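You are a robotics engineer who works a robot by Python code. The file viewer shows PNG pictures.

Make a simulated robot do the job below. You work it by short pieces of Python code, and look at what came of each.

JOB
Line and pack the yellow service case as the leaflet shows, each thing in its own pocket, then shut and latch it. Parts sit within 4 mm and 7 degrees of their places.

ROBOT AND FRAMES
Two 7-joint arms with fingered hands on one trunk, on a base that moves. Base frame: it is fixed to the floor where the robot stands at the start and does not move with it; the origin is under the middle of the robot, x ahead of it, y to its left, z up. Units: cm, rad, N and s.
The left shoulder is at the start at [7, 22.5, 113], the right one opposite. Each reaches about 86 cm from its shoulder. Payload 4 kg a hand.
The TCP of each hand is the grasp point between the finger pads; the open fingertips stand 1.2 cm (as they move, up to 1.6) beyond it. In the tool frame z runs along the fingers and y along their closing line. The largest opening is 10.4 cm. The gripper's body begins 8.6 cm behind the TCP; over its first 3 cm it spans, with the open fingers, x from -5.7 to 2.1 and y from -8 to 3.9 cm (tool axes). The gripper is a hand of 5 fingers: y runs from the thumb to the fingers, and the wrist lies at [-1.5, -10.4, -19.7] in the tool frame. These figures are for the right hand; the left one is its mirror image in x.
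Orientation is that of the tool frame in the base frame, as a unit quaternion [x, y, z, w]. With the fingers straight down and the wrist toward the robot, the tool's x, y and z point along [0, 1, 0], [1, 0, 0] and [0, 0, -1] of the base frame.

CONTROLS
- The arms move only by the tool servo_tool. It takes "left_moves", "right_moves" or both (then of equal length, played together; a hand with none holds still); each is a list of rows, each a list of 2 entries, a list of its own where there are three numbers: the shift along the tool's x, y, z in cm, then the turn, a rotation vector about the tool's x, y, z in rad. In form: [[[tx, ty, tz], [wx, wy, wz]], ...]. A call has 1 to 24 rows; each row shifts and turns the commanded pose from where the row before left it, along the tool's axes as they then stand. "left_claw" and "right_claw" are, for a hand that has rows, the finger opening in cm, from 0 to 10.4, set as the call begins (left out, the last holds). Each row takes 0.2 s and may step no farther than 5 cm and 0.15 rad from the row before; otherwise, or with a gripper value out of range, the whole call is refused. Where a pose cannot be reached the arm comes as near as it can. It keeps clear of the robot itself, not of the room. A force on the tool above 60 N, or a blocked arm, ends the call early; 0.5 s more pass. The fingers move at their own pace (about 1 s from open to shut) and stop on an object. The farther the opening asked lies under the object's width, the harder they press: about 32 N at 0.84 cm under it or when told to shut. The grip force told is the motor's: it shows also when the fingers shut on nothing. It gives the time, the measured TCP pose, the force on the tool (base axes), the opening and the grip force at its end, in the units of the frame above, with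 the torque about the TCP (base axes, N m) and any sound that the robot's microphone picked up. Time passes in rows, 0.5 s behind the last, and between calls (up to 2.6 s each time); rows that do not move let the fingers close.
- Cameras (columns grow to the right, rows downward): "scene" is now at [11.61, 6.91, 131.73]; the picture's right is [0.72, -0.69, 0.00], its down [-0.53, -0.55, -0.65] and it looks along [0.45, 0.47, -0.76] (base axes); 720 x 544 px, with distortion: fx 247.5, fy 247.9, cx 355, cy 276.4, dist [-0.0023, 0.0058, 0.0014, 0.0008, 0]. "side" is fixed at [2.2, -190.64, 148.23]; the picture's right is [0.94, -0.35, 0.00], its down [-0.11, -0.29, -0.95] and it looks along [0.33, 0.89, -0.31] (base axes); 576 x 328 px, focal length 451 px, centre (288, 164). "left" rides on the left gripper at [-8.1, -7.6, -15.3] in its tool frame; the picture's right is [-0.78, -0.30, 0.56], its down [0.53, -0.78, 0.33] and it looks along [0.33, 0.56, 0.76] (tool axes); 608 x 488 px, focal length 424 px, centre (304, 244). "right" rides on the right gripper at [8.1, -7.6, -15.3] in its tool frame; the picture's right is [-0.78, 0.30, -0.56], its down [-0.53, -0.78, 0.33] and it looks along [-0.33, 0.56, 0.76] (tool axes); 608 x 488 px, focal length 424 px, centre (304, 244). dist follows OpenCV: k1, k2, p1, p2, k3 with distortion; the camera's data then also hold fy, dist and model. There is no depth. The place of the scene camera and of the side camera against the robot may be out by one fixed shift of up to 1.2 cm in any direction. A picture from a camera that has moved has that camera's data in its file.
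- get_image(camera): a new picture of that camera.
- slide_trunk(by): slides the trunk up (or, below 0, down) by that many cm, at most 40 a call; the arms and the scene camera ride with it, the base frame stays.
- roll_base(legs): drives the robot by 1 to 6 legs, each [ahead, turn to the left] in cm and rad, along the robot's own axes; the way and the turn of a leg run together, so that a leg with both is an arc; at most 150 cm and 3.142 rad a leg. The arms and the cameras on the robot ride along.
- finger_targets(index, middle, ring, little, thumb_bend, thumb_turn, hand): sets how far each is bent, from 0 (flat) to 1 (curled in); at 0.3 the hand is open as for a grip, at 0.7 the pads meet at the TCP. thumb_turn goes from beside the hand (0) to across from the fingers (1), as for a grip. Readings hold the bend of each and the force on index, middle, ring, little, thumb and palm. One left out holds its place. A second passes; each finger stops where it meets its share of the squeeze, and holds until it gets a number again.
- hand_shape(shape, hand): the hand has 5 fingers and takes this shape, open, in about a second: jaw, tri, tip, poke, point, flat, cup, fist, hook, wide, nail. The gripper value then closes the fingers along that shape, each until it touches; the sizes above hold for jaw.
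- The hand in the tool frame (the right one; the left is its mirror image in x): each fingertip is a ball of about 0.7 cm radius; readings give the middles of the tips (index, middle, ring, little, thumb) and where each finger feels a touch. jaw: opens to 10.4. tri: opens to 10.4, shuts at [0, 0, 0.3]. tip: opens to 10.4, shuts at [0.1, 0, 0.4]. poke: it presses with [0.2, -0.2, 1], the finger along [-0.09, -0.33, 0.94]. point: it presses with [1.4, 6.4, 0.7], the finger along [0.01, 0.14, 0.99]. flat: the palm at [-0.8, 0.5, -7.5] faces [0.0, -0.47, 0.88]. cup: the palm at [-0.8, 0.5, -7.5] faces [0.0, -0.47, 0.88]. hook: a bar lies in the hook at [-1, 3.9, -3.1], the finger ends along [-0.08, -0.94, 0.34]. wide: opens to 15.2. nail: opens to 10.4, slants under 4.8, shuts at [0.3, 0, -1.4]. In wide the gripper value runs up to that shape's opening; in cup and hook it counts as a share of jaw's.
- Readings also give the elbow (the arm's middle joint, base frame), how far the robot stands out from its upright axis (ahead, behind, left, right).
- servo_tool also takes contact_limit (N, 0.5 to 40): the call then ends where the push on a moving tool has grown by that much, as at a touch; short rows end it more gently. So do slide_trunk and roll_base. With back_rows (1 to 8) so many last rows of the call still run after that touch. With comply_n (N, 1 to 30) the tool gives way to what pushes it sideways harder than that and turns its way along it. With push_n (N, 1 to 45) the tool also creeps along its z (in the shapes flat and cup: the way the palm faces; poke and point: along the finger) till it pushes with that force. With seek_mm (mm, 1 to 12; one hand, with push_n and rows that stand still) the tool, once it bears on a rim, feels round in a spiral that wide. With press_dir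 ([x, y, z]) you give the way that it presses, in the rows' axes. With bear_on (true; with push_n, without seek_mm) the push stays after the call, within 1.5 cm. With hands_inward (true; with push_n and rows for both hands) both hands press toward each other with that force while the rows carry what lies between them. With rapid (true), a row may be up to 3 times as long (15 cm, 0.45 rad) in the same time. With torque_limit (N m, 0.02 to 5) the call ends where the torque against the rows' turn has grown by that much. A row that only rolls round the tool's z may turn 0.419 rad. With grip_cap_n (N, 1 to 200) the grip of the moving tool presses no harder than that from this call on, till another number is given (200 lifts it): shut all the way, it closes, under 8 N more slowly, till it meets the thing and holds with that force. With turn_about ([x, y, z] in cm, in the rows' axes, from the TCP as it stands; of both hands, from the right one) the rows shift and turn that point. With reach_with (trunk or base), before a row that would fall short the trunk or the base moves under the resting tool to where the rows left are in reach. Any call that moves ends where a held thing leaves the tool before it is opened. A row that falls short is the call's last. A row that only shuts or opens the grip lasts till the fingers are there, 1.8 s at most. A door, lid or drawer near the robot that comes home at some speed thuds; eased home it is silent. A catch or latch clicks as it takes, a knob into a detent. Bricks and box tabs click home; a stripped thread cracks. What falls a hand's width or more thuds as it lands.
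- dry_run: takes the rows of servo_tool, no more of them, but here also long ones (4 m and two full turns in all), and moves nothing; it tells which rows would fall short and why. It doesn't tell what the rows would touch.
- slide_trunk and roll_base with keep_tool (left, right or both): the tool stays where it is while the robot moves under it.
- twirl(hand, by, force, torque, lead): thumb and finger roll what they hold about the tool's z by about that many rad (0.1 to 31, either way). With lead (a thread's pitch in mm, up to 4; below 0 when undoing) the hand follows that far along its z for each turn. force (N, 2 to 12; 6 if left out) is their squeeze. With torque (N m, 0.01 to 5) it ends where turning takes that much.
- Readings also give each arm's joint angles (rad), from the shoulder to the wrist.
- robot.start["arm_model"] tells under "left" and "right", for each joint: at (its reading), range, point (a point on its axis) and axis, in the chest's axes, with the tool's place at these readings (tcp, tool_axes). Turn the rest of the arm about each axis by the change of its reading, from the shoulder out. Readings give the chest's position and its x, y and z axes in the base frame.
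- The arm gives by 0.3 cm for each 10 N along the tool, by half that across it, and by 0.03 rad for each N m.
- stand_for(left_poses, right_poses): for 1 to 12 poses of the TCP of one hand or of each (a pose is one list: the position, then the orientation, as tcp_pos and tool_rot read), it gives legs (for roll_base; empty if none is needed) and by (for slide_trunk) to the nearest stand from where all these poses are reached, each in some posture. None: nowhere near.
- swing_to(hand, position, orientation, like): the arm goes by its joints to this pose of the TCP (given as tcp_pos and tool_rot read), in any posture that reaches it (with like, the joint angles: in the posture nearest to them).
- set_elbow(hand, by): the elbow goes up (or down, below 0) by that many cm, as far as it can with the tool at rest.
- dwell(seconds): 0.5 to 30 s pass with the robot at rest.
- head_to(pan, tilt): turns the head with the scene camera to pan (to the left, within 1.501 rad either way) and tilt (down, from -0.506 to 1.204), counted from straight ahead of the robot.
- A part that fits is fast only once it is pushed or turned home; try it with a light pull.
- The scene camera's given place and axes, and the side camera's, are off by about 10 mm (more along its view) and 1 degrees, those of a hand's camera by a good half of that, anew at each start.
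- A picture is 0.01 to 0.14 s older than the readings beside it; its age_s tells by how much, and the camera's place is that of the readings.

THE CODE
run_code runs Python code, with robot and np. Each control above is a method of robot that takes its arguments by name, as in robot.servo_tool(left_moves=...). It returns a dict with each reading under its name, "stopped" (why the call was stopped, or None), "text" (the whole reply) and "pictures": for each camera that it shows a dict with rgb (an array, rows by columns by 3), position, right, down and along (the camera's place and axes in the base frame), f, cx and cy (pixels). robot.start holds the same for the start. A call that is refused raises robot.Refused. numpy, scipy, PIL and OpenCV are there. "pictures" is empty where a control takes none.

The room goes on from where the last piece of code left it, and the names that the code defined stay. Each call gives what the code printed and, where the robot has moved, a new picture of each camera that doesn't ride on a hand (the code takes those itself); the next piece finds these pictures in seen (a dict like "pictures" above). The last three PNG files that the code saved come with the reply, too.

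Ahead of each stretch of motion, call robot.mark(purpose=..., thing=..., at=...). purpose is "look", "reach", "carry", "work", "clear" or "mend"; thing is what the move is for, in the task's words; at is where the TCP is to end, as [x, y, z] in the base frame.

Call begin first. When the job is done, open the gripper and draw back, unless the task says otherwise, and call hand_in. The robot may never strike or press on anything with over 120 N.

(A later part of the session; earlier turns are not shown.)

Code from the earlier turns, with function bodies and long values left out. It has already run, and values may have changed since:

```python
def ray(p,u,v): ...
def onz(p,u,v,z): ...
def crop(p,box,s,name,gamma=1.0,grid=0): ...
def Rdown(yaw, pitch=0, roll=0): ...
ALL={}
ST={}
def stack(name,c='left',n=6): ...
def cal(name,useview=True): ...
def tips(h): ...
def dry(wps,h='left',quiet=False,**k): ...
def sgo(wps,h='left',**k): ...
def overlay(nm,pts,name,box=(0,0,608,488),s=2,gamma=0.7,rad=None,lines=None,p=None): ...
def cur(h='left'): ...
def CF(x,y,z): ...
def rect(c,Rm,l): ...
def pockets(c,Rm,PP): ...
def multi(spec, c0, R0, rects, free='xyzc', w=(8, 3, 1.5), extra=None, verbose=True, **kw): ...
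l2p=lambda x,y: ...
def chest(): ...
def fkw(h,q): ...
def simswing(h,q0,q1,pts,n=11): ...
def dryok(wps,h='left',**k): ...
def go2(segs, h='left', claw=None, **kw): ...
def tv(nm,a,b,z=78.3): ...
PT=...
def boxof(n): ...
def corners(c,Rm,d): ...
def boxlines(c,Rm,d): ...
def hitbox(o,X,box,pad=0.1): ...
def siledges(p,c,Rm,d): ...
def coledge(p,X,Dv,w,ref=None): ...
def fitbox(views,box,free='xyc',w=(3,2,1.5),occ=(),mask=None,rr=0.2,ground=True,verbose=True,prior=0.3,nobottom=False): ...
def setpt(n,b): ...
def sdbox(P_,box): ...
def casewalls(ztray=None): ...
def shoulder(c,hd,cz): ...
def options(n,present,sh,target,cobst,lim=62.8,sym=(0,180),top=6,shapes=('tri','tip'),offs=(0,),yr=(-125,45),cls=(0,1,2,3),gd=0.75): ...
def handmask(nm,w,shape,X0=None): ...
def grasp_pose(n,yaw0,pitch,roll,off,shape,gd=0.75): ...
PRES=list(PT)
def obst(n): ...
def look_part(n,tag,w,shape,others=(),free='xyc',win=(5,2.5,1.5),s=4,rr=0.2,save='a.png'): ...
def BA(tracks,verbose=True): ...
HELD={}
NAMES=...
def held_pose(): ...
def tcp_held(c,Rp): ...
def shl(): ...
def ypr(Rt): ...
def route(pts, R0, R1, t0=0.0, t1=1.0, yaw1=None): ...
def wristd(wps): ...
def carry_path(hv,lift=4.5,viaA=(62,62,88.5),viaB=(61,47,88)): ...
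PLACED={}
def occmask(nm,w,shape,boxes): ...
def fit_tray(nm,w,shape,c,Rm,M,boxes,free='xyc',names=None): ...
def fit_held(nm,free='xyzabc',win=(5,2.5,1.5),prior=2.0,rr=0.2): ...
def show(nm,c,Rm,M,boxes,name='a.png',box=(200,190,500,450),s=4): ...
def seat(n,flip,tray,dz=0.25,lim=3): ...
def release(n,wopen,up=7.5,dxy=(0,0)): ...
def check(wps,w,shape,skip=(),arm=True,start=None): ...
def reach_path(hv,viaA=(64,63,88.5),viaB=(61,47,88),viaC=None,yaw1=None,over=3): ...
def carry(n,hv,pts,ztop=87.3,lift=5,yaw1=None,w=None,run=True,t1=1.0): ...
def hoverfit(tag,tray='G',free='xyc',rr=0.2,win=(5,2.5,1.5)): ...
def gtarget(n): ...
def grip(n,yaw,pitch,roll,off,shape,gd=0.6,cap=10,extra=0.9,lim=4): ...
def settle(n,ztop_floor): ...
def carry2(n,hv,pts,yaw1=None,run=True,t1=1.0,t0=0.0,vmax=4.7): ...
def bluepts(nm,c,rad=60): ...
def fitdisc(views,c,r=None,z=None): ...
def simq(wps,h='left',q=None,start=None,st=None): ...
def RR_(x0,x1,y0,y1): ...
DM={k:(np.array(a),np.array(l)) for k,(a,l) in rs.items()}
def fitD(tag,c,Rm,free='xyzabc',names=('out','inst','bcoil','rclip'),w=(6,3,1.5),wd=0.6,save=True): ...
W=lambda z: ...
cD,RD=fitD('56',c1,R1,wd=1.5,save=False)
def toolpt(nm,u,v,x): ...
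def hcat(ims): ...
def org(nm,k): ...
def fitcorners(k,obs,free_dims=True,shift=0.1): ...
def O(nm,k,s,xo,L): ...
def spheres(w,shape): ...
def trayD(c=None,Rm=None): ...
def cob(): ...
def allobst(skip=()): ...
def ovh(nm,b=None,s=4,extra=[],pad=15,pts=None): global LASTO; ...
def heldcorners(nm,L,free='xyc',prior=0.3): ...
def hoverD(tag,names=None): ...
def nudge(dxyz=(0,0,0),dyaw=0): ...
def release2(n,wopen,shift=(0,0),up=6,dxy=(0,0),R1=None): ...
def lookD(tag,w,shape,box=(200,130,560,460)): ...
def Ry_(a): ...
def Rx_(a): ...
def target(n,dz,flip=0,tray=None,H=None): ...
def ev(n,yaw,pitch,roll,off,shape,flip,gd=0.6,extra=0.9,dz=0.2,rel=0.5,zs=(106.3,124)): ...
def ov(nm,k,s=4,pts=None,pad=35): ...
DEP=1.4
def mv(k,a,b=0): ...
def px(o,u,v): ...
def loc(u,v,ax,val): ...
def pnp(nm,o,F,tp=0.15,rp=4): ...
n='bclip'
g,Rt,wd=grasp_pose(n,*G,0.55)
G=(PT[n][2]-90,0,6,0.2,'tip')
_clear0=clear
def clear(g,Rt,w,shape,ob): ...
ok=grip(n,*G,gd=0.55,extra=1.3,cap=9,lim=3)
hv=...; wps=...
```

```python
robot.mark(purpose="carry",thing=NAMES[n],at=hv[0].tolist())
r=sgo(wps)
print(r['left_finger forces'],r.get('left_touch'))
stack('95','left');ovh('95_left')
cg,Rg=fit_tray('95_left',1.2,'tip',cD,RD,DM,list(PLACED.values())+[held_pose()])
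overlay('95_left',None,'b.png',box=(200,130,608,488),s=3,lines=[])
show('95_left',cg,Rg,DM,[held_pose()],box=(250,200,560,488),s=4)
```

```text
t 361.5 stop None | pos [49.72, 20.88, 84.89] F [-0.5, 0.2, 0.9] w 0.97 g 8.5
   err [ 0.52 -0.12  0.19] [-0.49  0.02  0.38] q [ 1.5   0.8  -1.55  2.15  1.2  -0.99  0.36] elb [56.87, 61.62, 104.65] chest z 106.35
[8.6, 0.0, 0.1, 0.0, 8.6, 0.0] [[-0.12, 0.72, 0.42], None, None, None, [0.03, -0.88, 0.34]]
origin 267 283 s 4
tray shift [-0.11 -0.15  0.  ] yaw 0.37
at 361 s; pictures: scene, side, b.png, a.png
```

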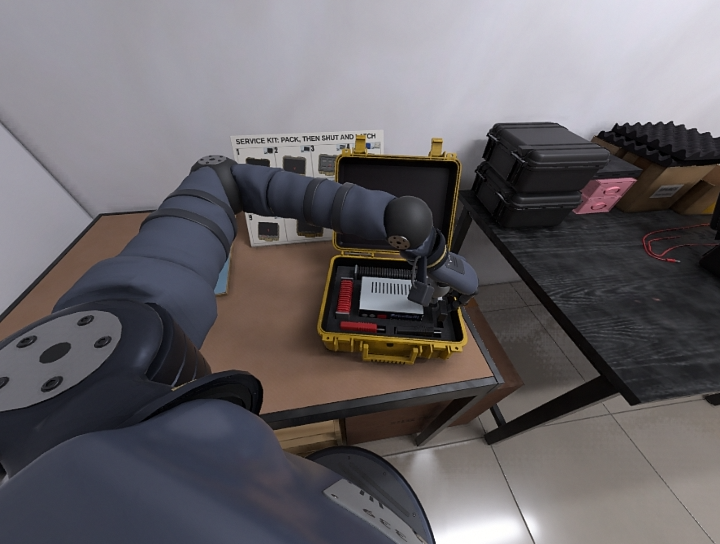

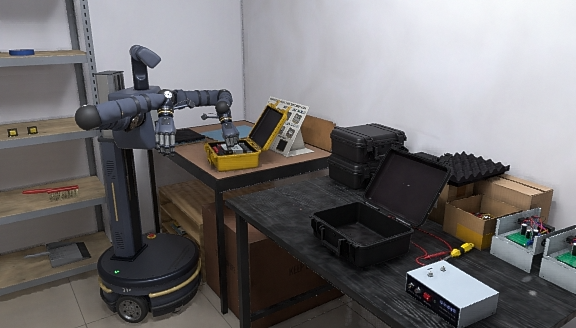

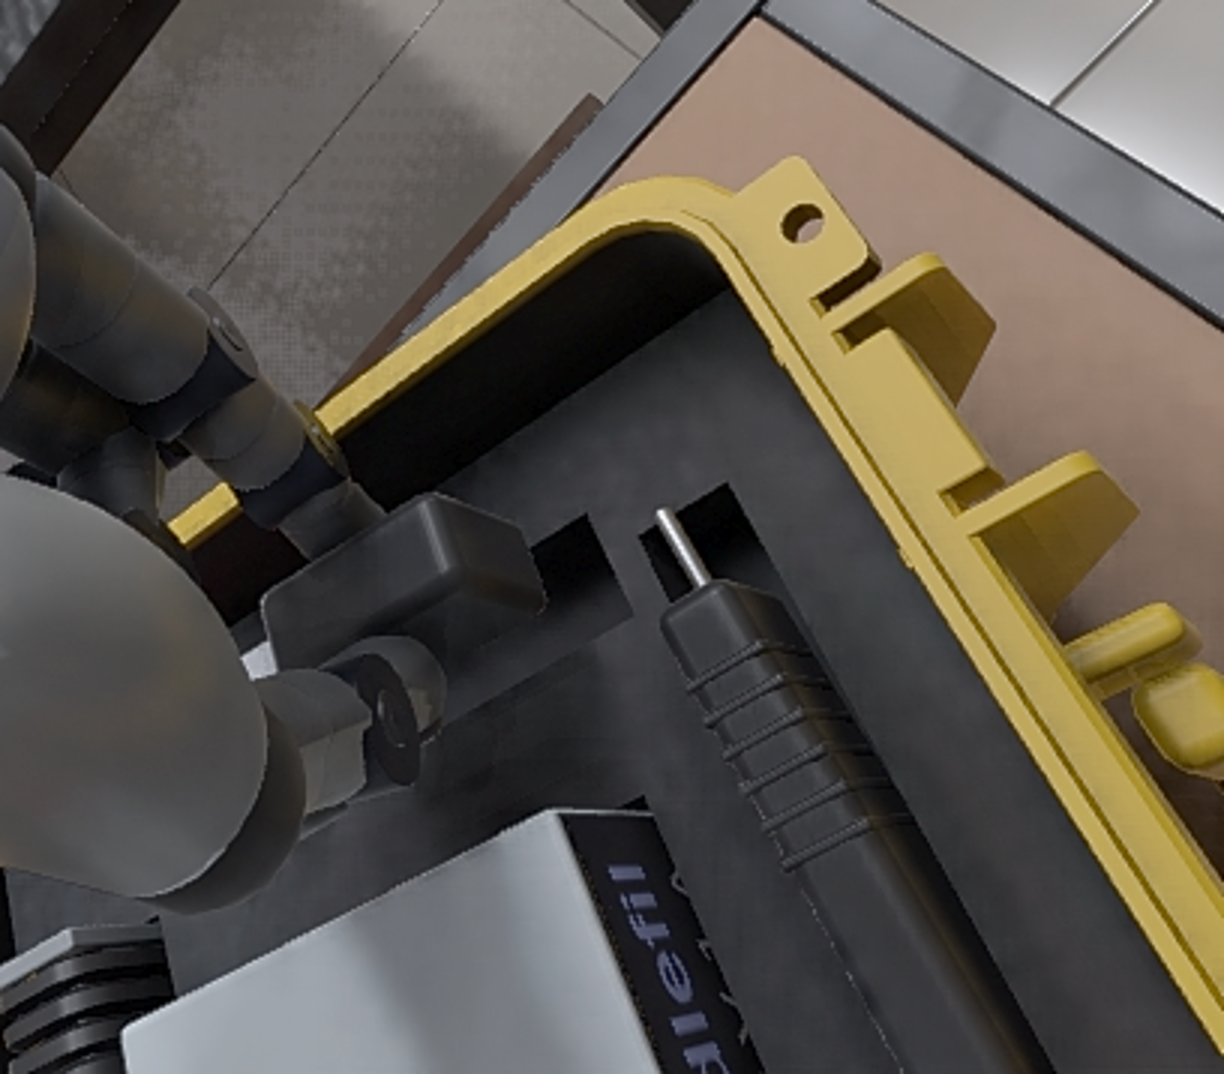

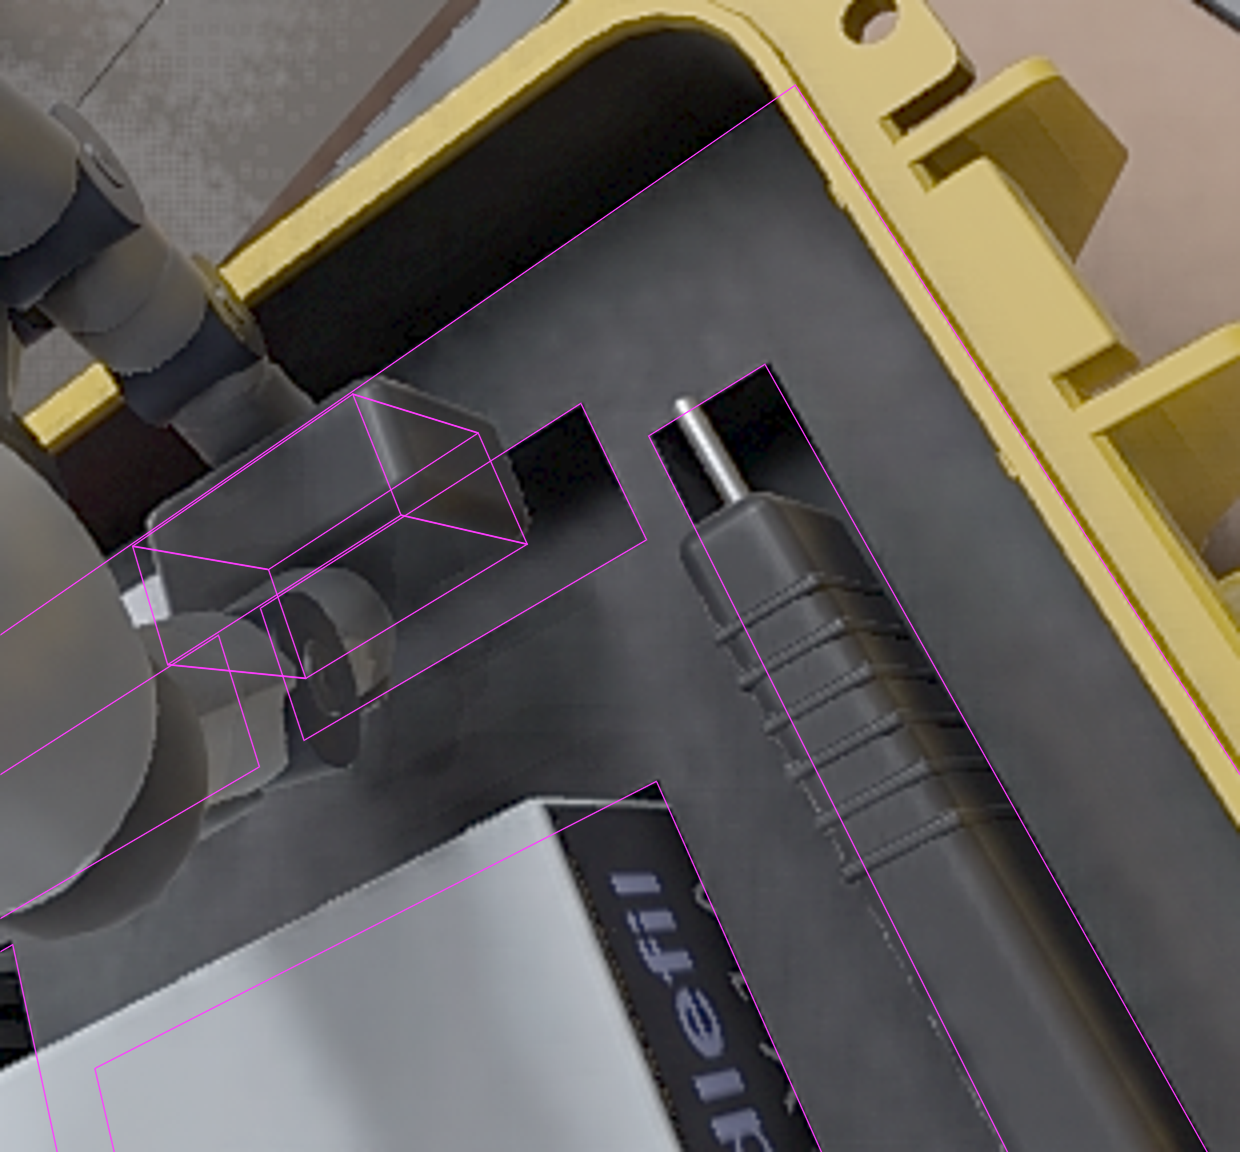

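```python
H0=dict(HELD)
nudge((-0.22,-0.08,0),0)
c,Rm,d=held_pose();print(c,ypr(Rm))
overlay('95_left',None,'a.png',box=(270,280,400,385),s=9,gamma=0.5,lines=boxlines(c,Rm,d))
overlay('95_left',None,'b.png',box=(270,280,400,385),s=9,gamma=0.5,lines=[])
```

```text
[49.55 20.94 83.81] [ 90.07  -0.49 179.97]
at 361 s; pictures: a.png, b.png
```

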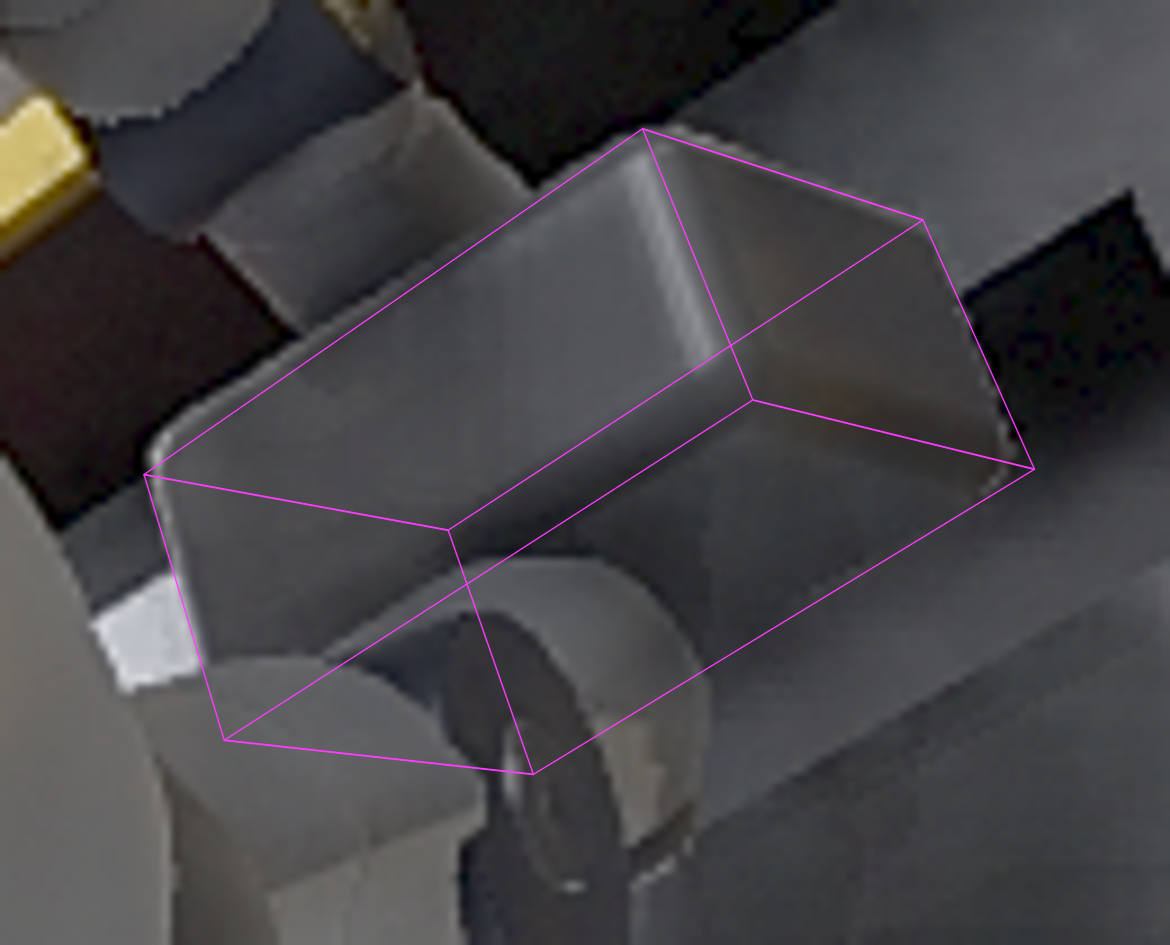

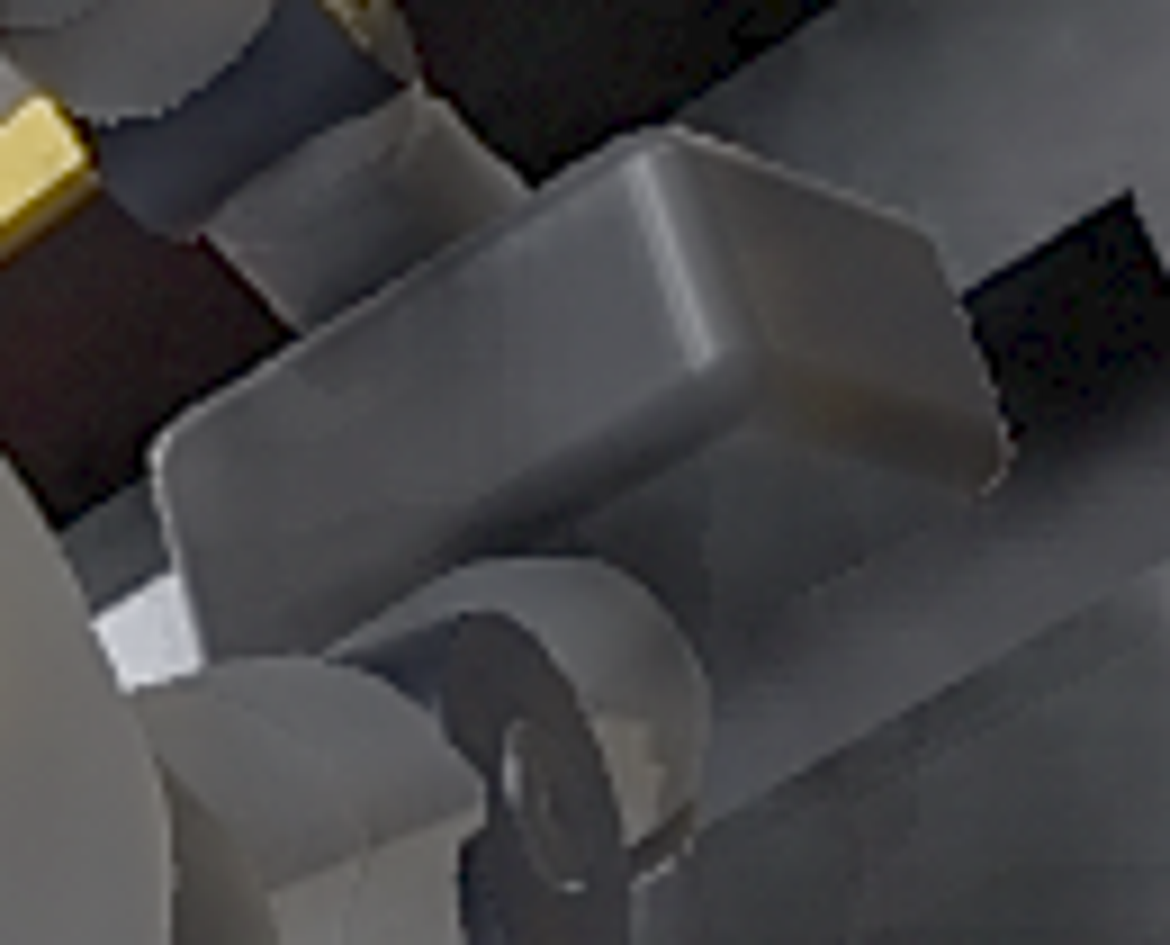

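```python
nudge((-0.04,-0.08,0),0)
r,dzl=seat(n,0,trayD(cg,Rg),dz=0.35,lim=2.5)
print(r['stopped'],dzl,r['left_finger forces'],r.get('left_touch'),r['left_gripper_width'])
stack('96','left');overlay('96_left',None,'a.png',box=(250,240,500,420),s=5,gamma=0.5,lines=[])
```

```text
tips above plate [0.73 7.2  0.99]
t 363.5 stop None | pos [49.44, 21.01, 82.46] F [0.4, -0.1, 0.2] w 0.9 g 9.3
   err [0.   0.05 0.02] [ 0.01  0.05 -0.42] ff [8.8, 0.0, 0.0, 0.0, 8.4, 0.0] T [-0.01, 0.0, -0.01]
part vs seat [0.   0.05 0.37] [ 0.01  0.05 -0.42]
None 0.3725175621353003 [8.8, 0.0, 0.0, 0.0, 8.4, 0.0] [[-0.09, 0.7, 0.5], None, None, None, [-0.1, -0.88, 0.35]] 0.9
at 364 s; pictures: scene, side, a.png
```

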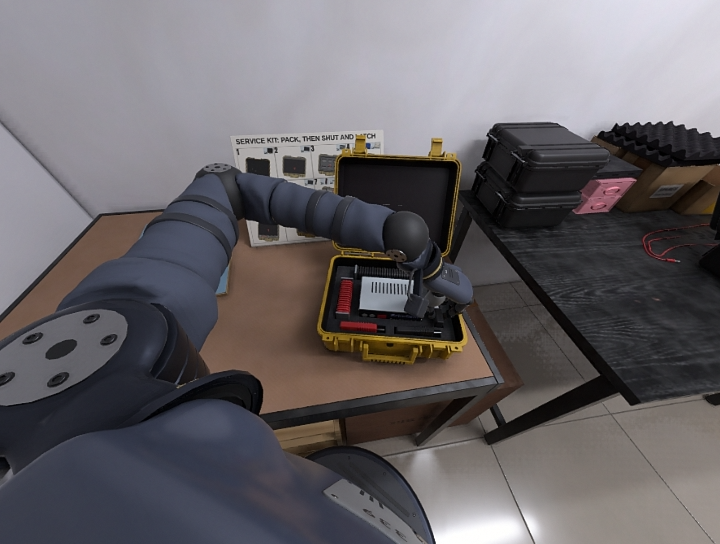

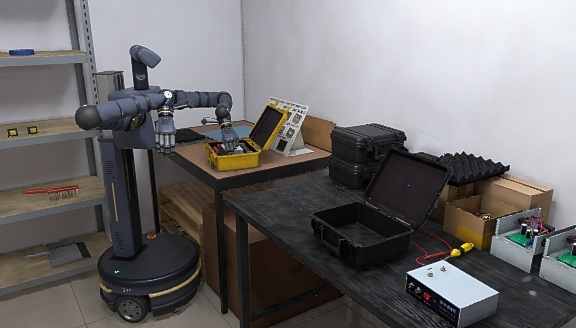

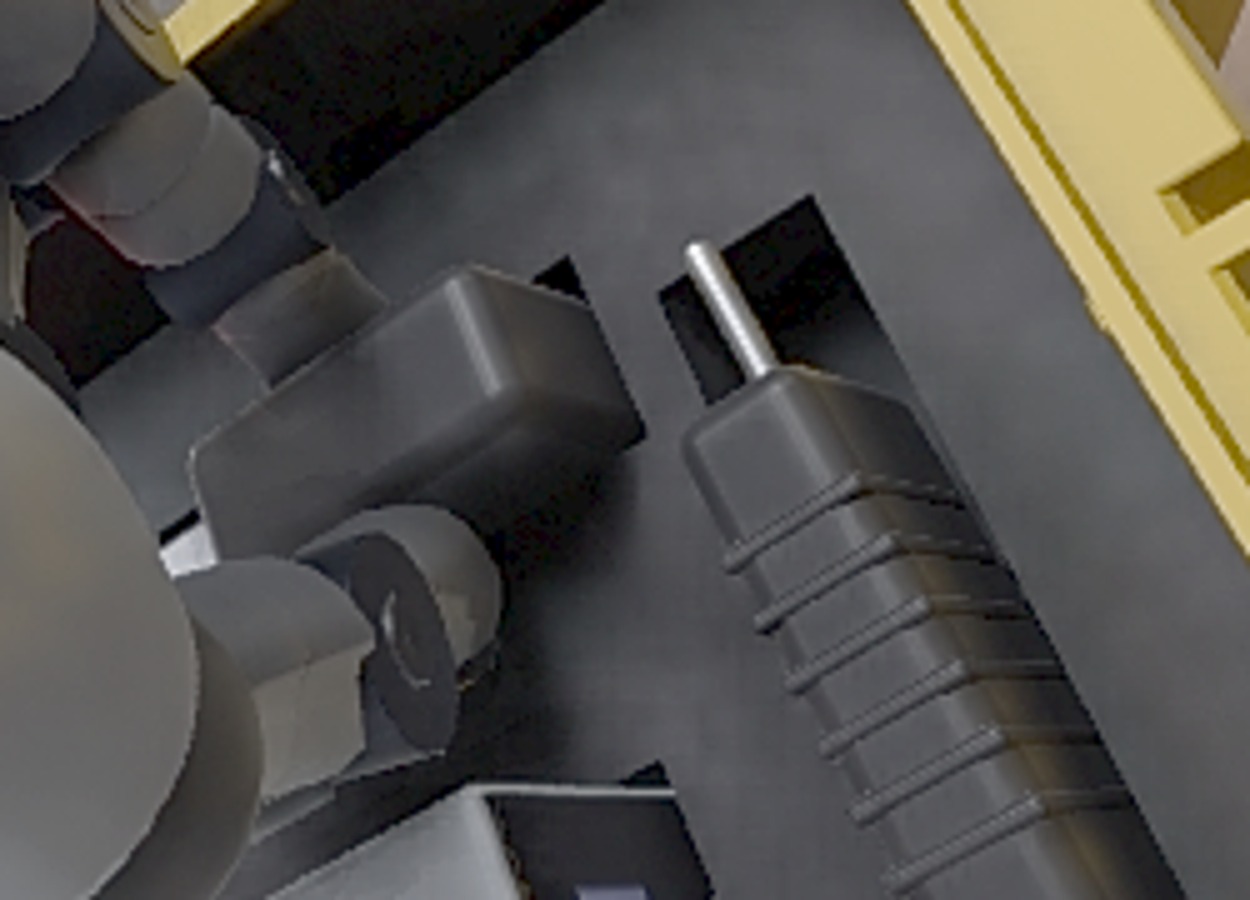

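```python
r=release2(n,1.8,up=8.5,dxy=(0.5,4.0))
stack('97','left');crop(ALL['97_left'],(200,130,608,488),3,'a.png',0.6)
```

```text
t 366.0 stop None | pos [49.91, 25.16, 91.16] F [-0.1, -1.5, 0.5] w 1.86 g 0.1
[]
at 366 s; pictures: scene, side, a.png
```

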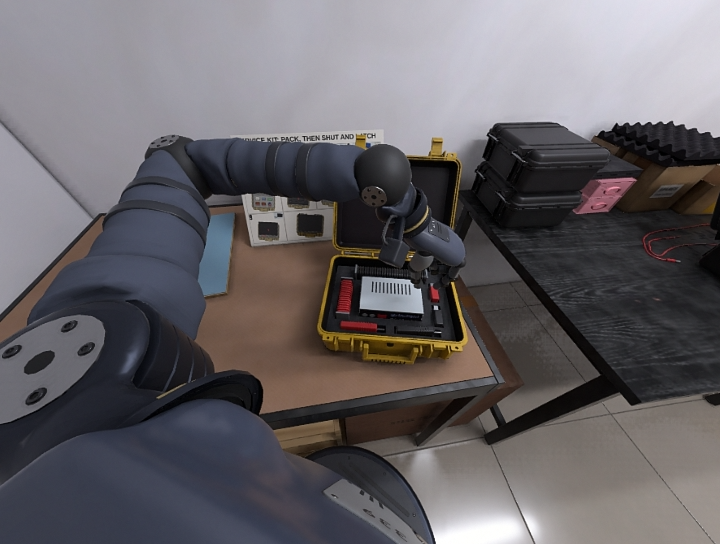

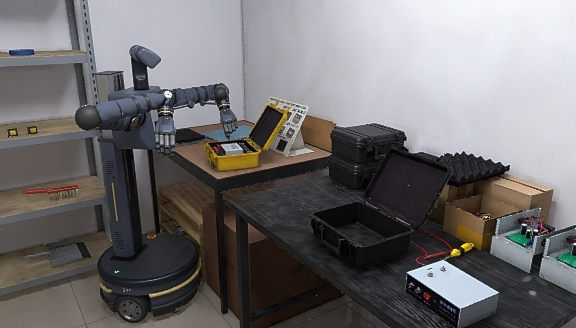

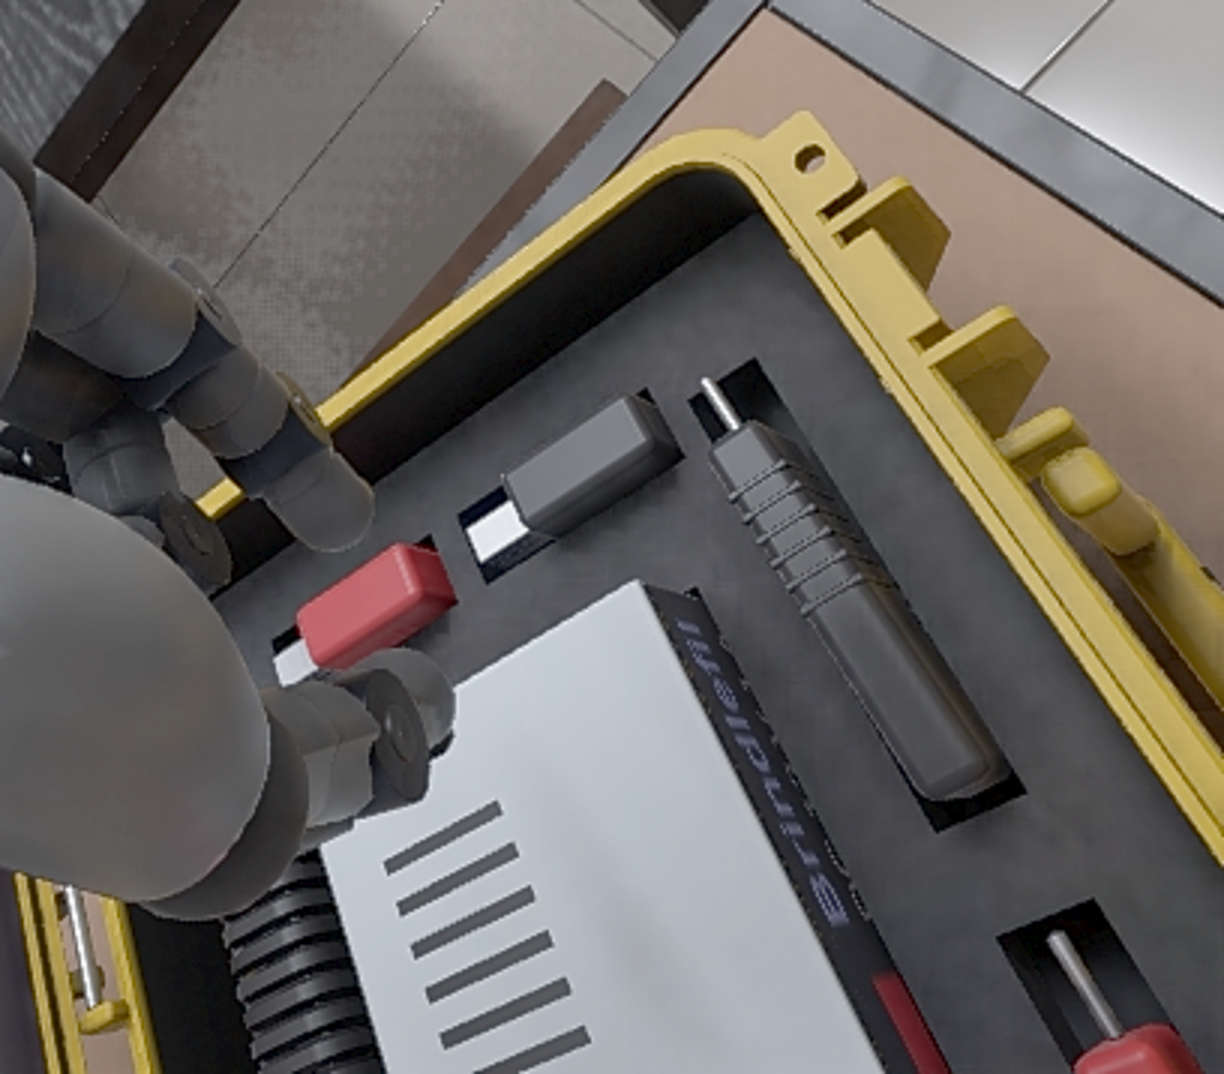

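```python
p=cal('97_left');print(p['position'])
crop(ALL['97_left'],(485,365,605,488),9,'a.png',0.5,grid=10)
crop(ALL['97_left'],(420,240,500,320),9,'b.png',0.5,grid=10)
```

```text
[ 40.34  32.51 105.85]
at 366 s; pictures: a.png, b.png
```

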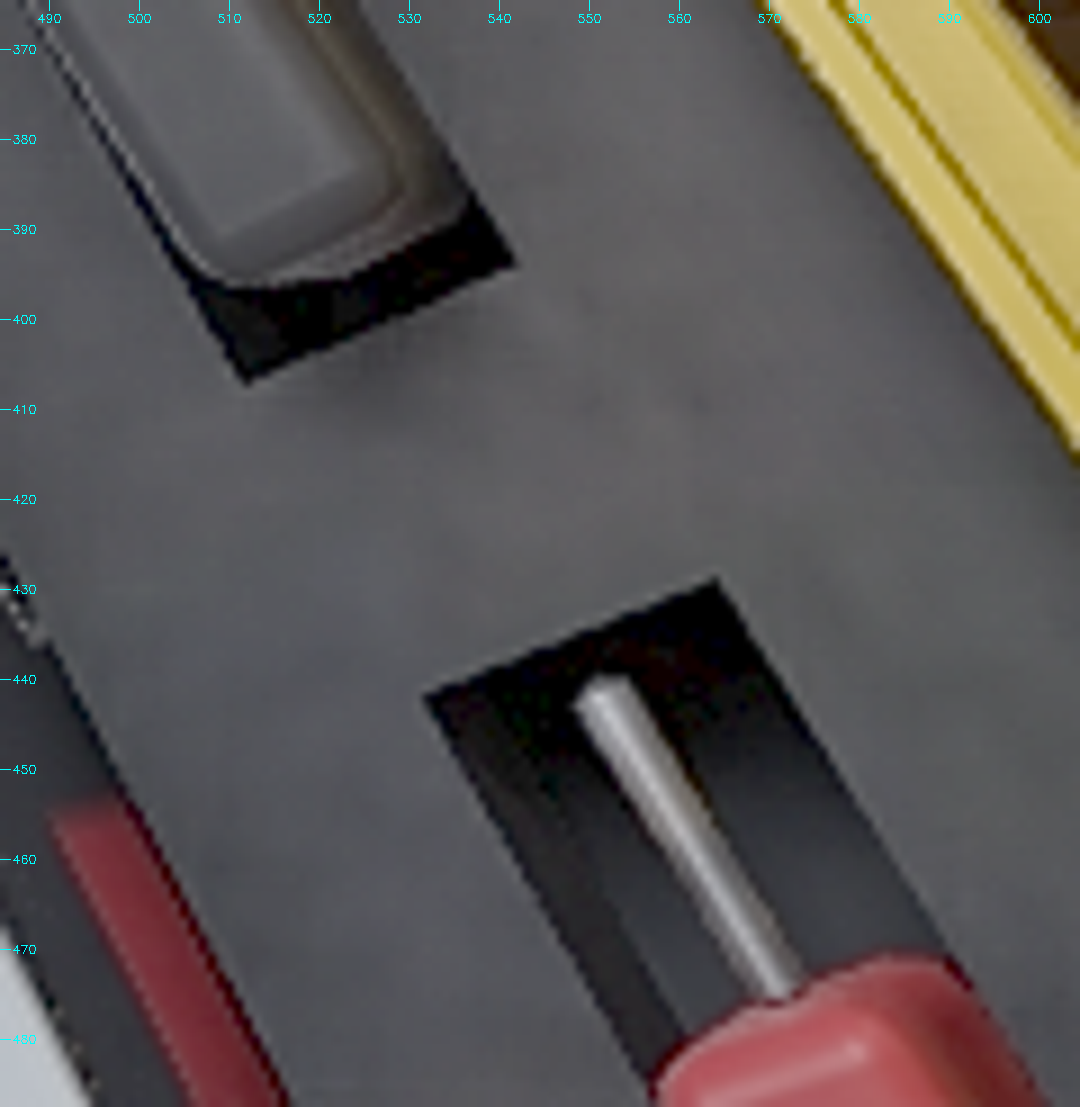

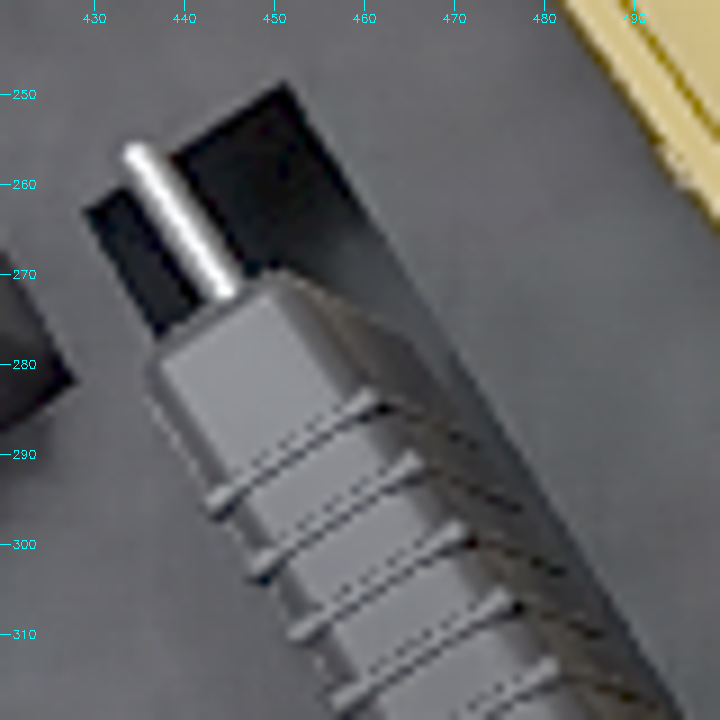

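```python
f=lambda u,v,z:onz(p,u,v,z)
print('b pocket tail corners',f(512,407.3,81.16),f(542,394,81.16))
print('b pocket pin corners',f(428.6,263,81.16),f(451.2,248.5,81.16))
print('b tail bottom edge',f(530,392,79.9),' top edge',f(519,391.5,82.15))
print('b pin tip',f(434,255.5,81.43))
print('r pocket pin corners',f(531.6,442,81.16),f(564,428.7,81.16),'pin tip',f(551,440.5,81.43),'root',f(571,475,81.43))
print('b side bottom',f(467,282,79.9),'top back edge',f(436.2,282,82.1),f(502,388,82.1))
```

```text
b pocket tail corners [46.6  30.13 81.16] [44.98 30.14 81.16]
b pocket pin corners [46.59 20.9  81.16] [44.93 20.93 81.16]
b tail bottom edge [45.69 29.7  79.9 ]  top edge [45.66 29.72 82.15]
b pin tip [45.99 20.8  81.43]
r pocket pin corners [46.63 31.84 81.16] [44.97 31.83 81.16] pin tip [45.72 32.08 81.43] root [45.76 33.58 81.43]
b side bottom [45.44 22.79 79.9 ] top back edge [46.53 22.63 82.1 ] [46.31 29.25 82.1 ]
at 366 s; pictures: none, as the robot has not moved
```

```python
def tri_rel(obs):
    A=[];B=[]
    for k,(t,c) in obs.items():
        p=cal(k);C=onz(p,*c,81.16);o,d=ray(p,*t);o=o-C
        P=np.eye(3)-np.outer(d,d);A.append(P);B.append(P@o)
    return np.linalg.lstsq(np.vstack(A),np.hstack(B),rcond=None)[0]
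print('red pin',tri_rel({'88_left':((332.3,416.6),(329.8,402.3)),'97_left':((551,440.5),(531.6,442))}))
print('black pin',tri_rel({'88_left':((483,323),(477.7,313.3)),'97_left':((434,255.5),(428.6,263))}))
rim=[CF(-10.345,-13.5,0),CF(10.345,-13.5,0),CF(10.345,13.5,0),CF(-10.345,13.5,0)]
print(rim)
tr=[cD+RD@np.array([sx*9.85,sy*12.8,0]) for sx,sy in((-1,-1),(1,-1),(1,1),(-1,1))];print(tr)
overlay('97_left',None,'a.png',box=(260,150,608,420),s=4,gamma=0.5,lines=[rim,tr])
overlay('82_left',None,'b.png',box=(200,100,608,488),s=3,gamma=0.5,lines=[rim,tr])
```

```text
red pin [-0.82  0.24 -0.04]
black pin [-0.6  -0.07  0.31]
[array([42.86, 17.45,  0.  ]), array([63.55, 17.7 ,  0.  ]), array([63.22, 44.69,  0.  ]), array([42.53, 44.45,  0.  ])]
[array([43.13, 18.32, 81.15]), array([62.83, 18.21, 81.17]), array([62.97, 43.81, 81.17]), array([43.27, 43.92, 81.15])]
at 366 s; pictures: a.png, b.png
```

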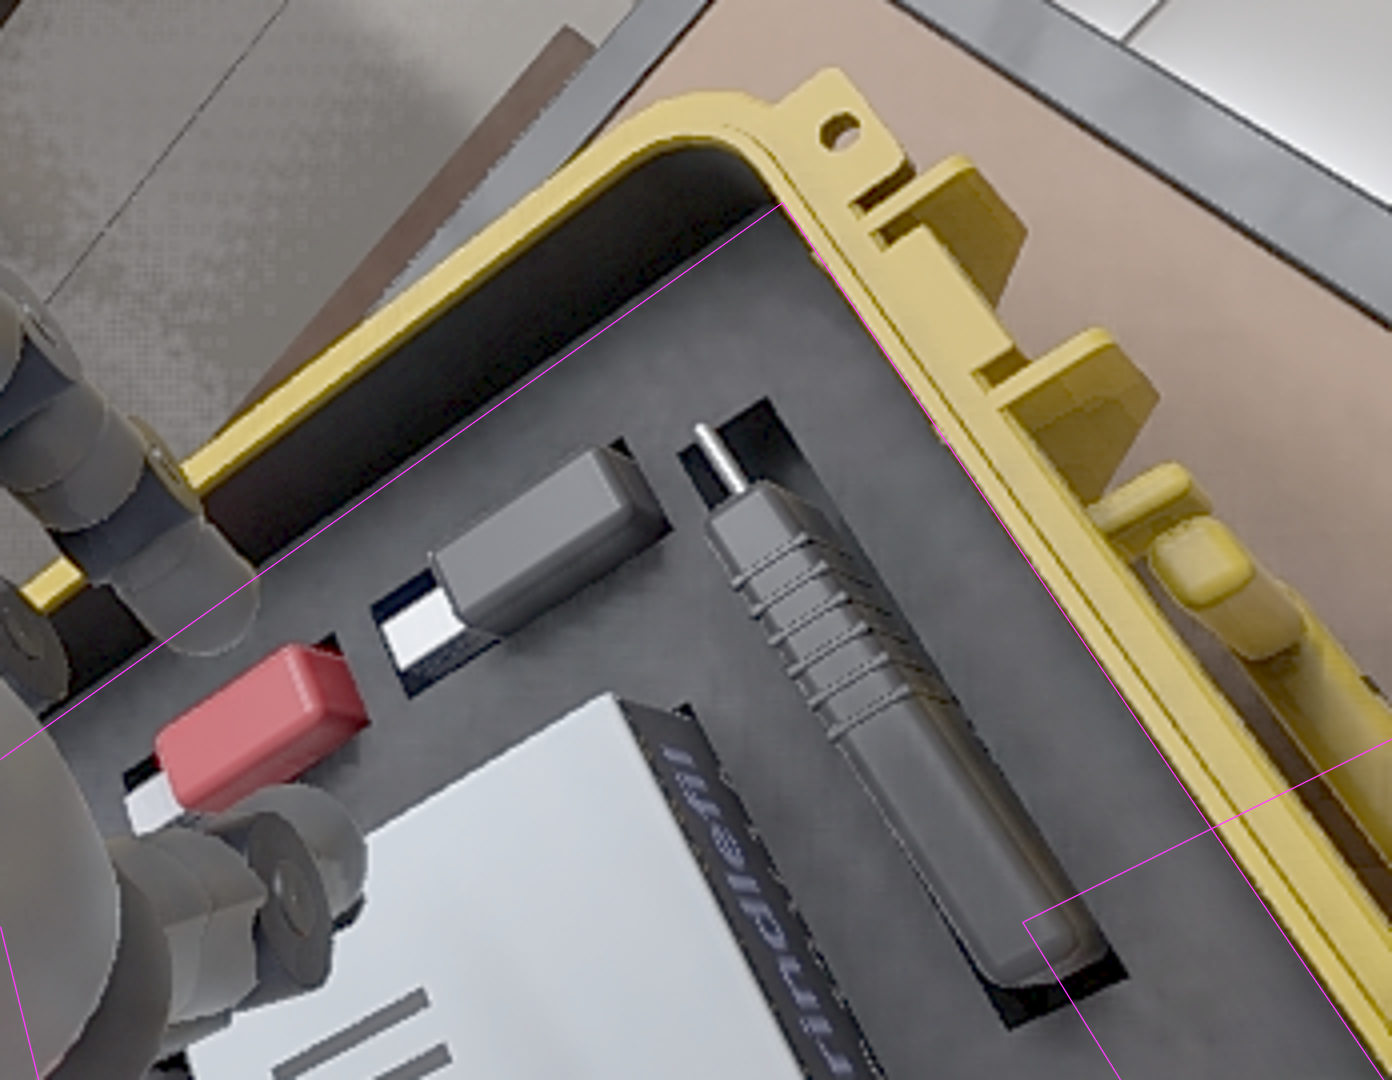

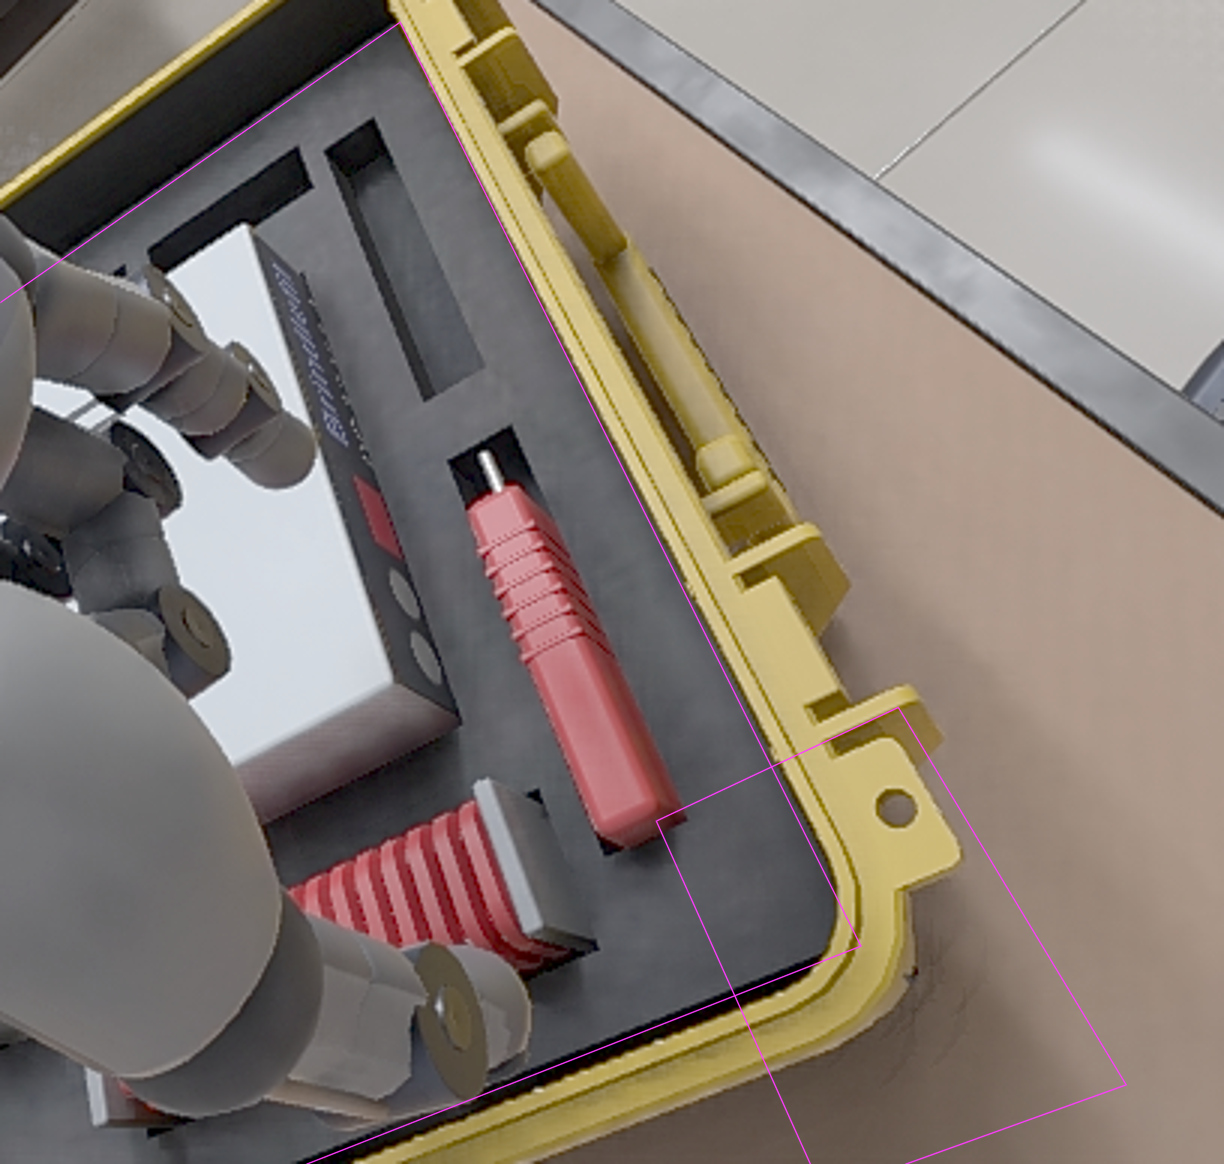

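```python
p,R0=cur('left');print(p,ypr(R0),ST['left_fingertips'])
Rt=Rdown(-90,0,3)
g0=np.array([46.0,20.55,82.78])
wps=[(g0+[1.0,1.0,4.0],Rt),(g0+[0,0,1.6],Rt),(g0,Rt)]
check(wps,0.3,'tip');print(dry(wps))
S_=spheres(0.3,'tip');P_=S_[:,:3]@Rt.T+g0
for a,b in zip(P_,S_[:,3]):
    if a[2]<86: print(a,b)
for k,b in allobst(()).items():
    d=(sdbox(P_,b)-S_[:,3]).min()
    if d<2: print(k,round(d,2))
```

```text
[49.84 25.19 91.04] [-90.53  -0.45   6.11] [[-0.03, 1.62, 0.46], [0.85, -0.38, -4.74], [2.43, -0.71, -5.45], [3.65, -0.75, -6.24], [-0.05, -1.69, 0.29]]
wrist (np.float64(31.7), np.float64(32.5), 3) | nearest [(0.42, 'wR', '100%'), (0.54, 'tray', '100%'), (0.55, 'p_bprobe', '100%'), (0.71, 'p_bclip', '100%'), (1.88, 'wF', '100%')]
3 rows: every row is in reach
True
[45.92 19.7  82.4 ] 0.7
[45.85 19.48 82.76] 0.7149999999999999
[45.78 19.26 83.13] 0.73
[45.71 19.04 83.5 ] 0.7450000000000001
[45.64 18.81 83.86] 0.76
[45.51 18.53 84.41] 0.8
[45.39 18.25 84.95] 0.8400000000000001
[45.26 17.97 85.49] 0.8800000000000001
[46.02 21.45 82.48] 0.78
[45.99 21.71 83.02] 0.815
[45.96 21.97 83.55] 0.8500000000000001
[45.93 22.23 84.09] 0.885
[45.9  22.49 84.63] 0.92
[45.86 23.18 85.54] 1.065
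wF 1.88
wR 0.42
tray 0.54
p_bprobe 0.55
p_bclip 0.71
at 366 s; pictures: scene, side
```

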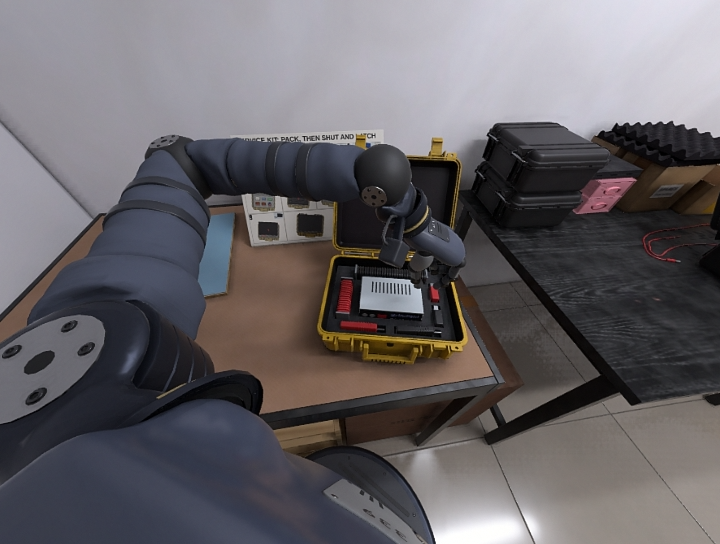

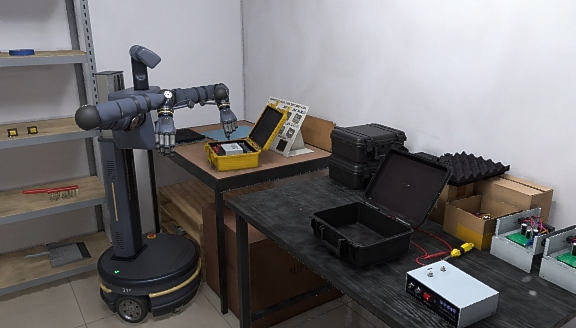

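```python
g0=np.array([45.95,20.48,82.8])
robot.mark(purpose="mend",thing=NAMES['bprobe'],at=g0.tolist())
r=sgo([(g0+[1.0,1.0,4.5],Rt),(g0+[0,0,1.8],Rt)],claw=0.3,vmax=2.5)
r=go2([([(g0+[0,0,0.4],Rt)],0.5,0.1),([(g0,Rt)],0.2,0.1)],contact_limit=1.5)
print(tips('left')[[0,4]],r.get('left_touch'))
stack('98','left');overlay('98_left',tips('left')[[0,4]],'a.png',box=(250,230,530,488),s=4,gamma=0.5,rad=0.7)
```

```text
t 367.5 stop None | pos [46.09, 20.29, 84.69] F [0.3, -0.8, -0.3] w 0.52 g 8.8
   err [-0.03 -0.19 -0.04] [-0.05 -0.06 -0.15] q [ 1.49  0.75 -1.56  2.21  1.17 -1.    0.48] elb [56.87, 60.1, 104.58] chest z 106.49
t 369.1 stop None | pos [45.98, 20.59, 82.84] F [-0.5, 0.1, -0.8] w 0.25 g 0.0
   err [-0.12 -0.    0.11] [-0.01 -0.11  0.38] ff [0.1, 0.1, 0.0, 0.0, 0.0, 0.0] T [-0.02, -0.01, -0.02]
[[45.73 19.55 82.45]
 [45.81 21.39 82.61]] None
at 369 s; pictures: scene, side, a.png
```

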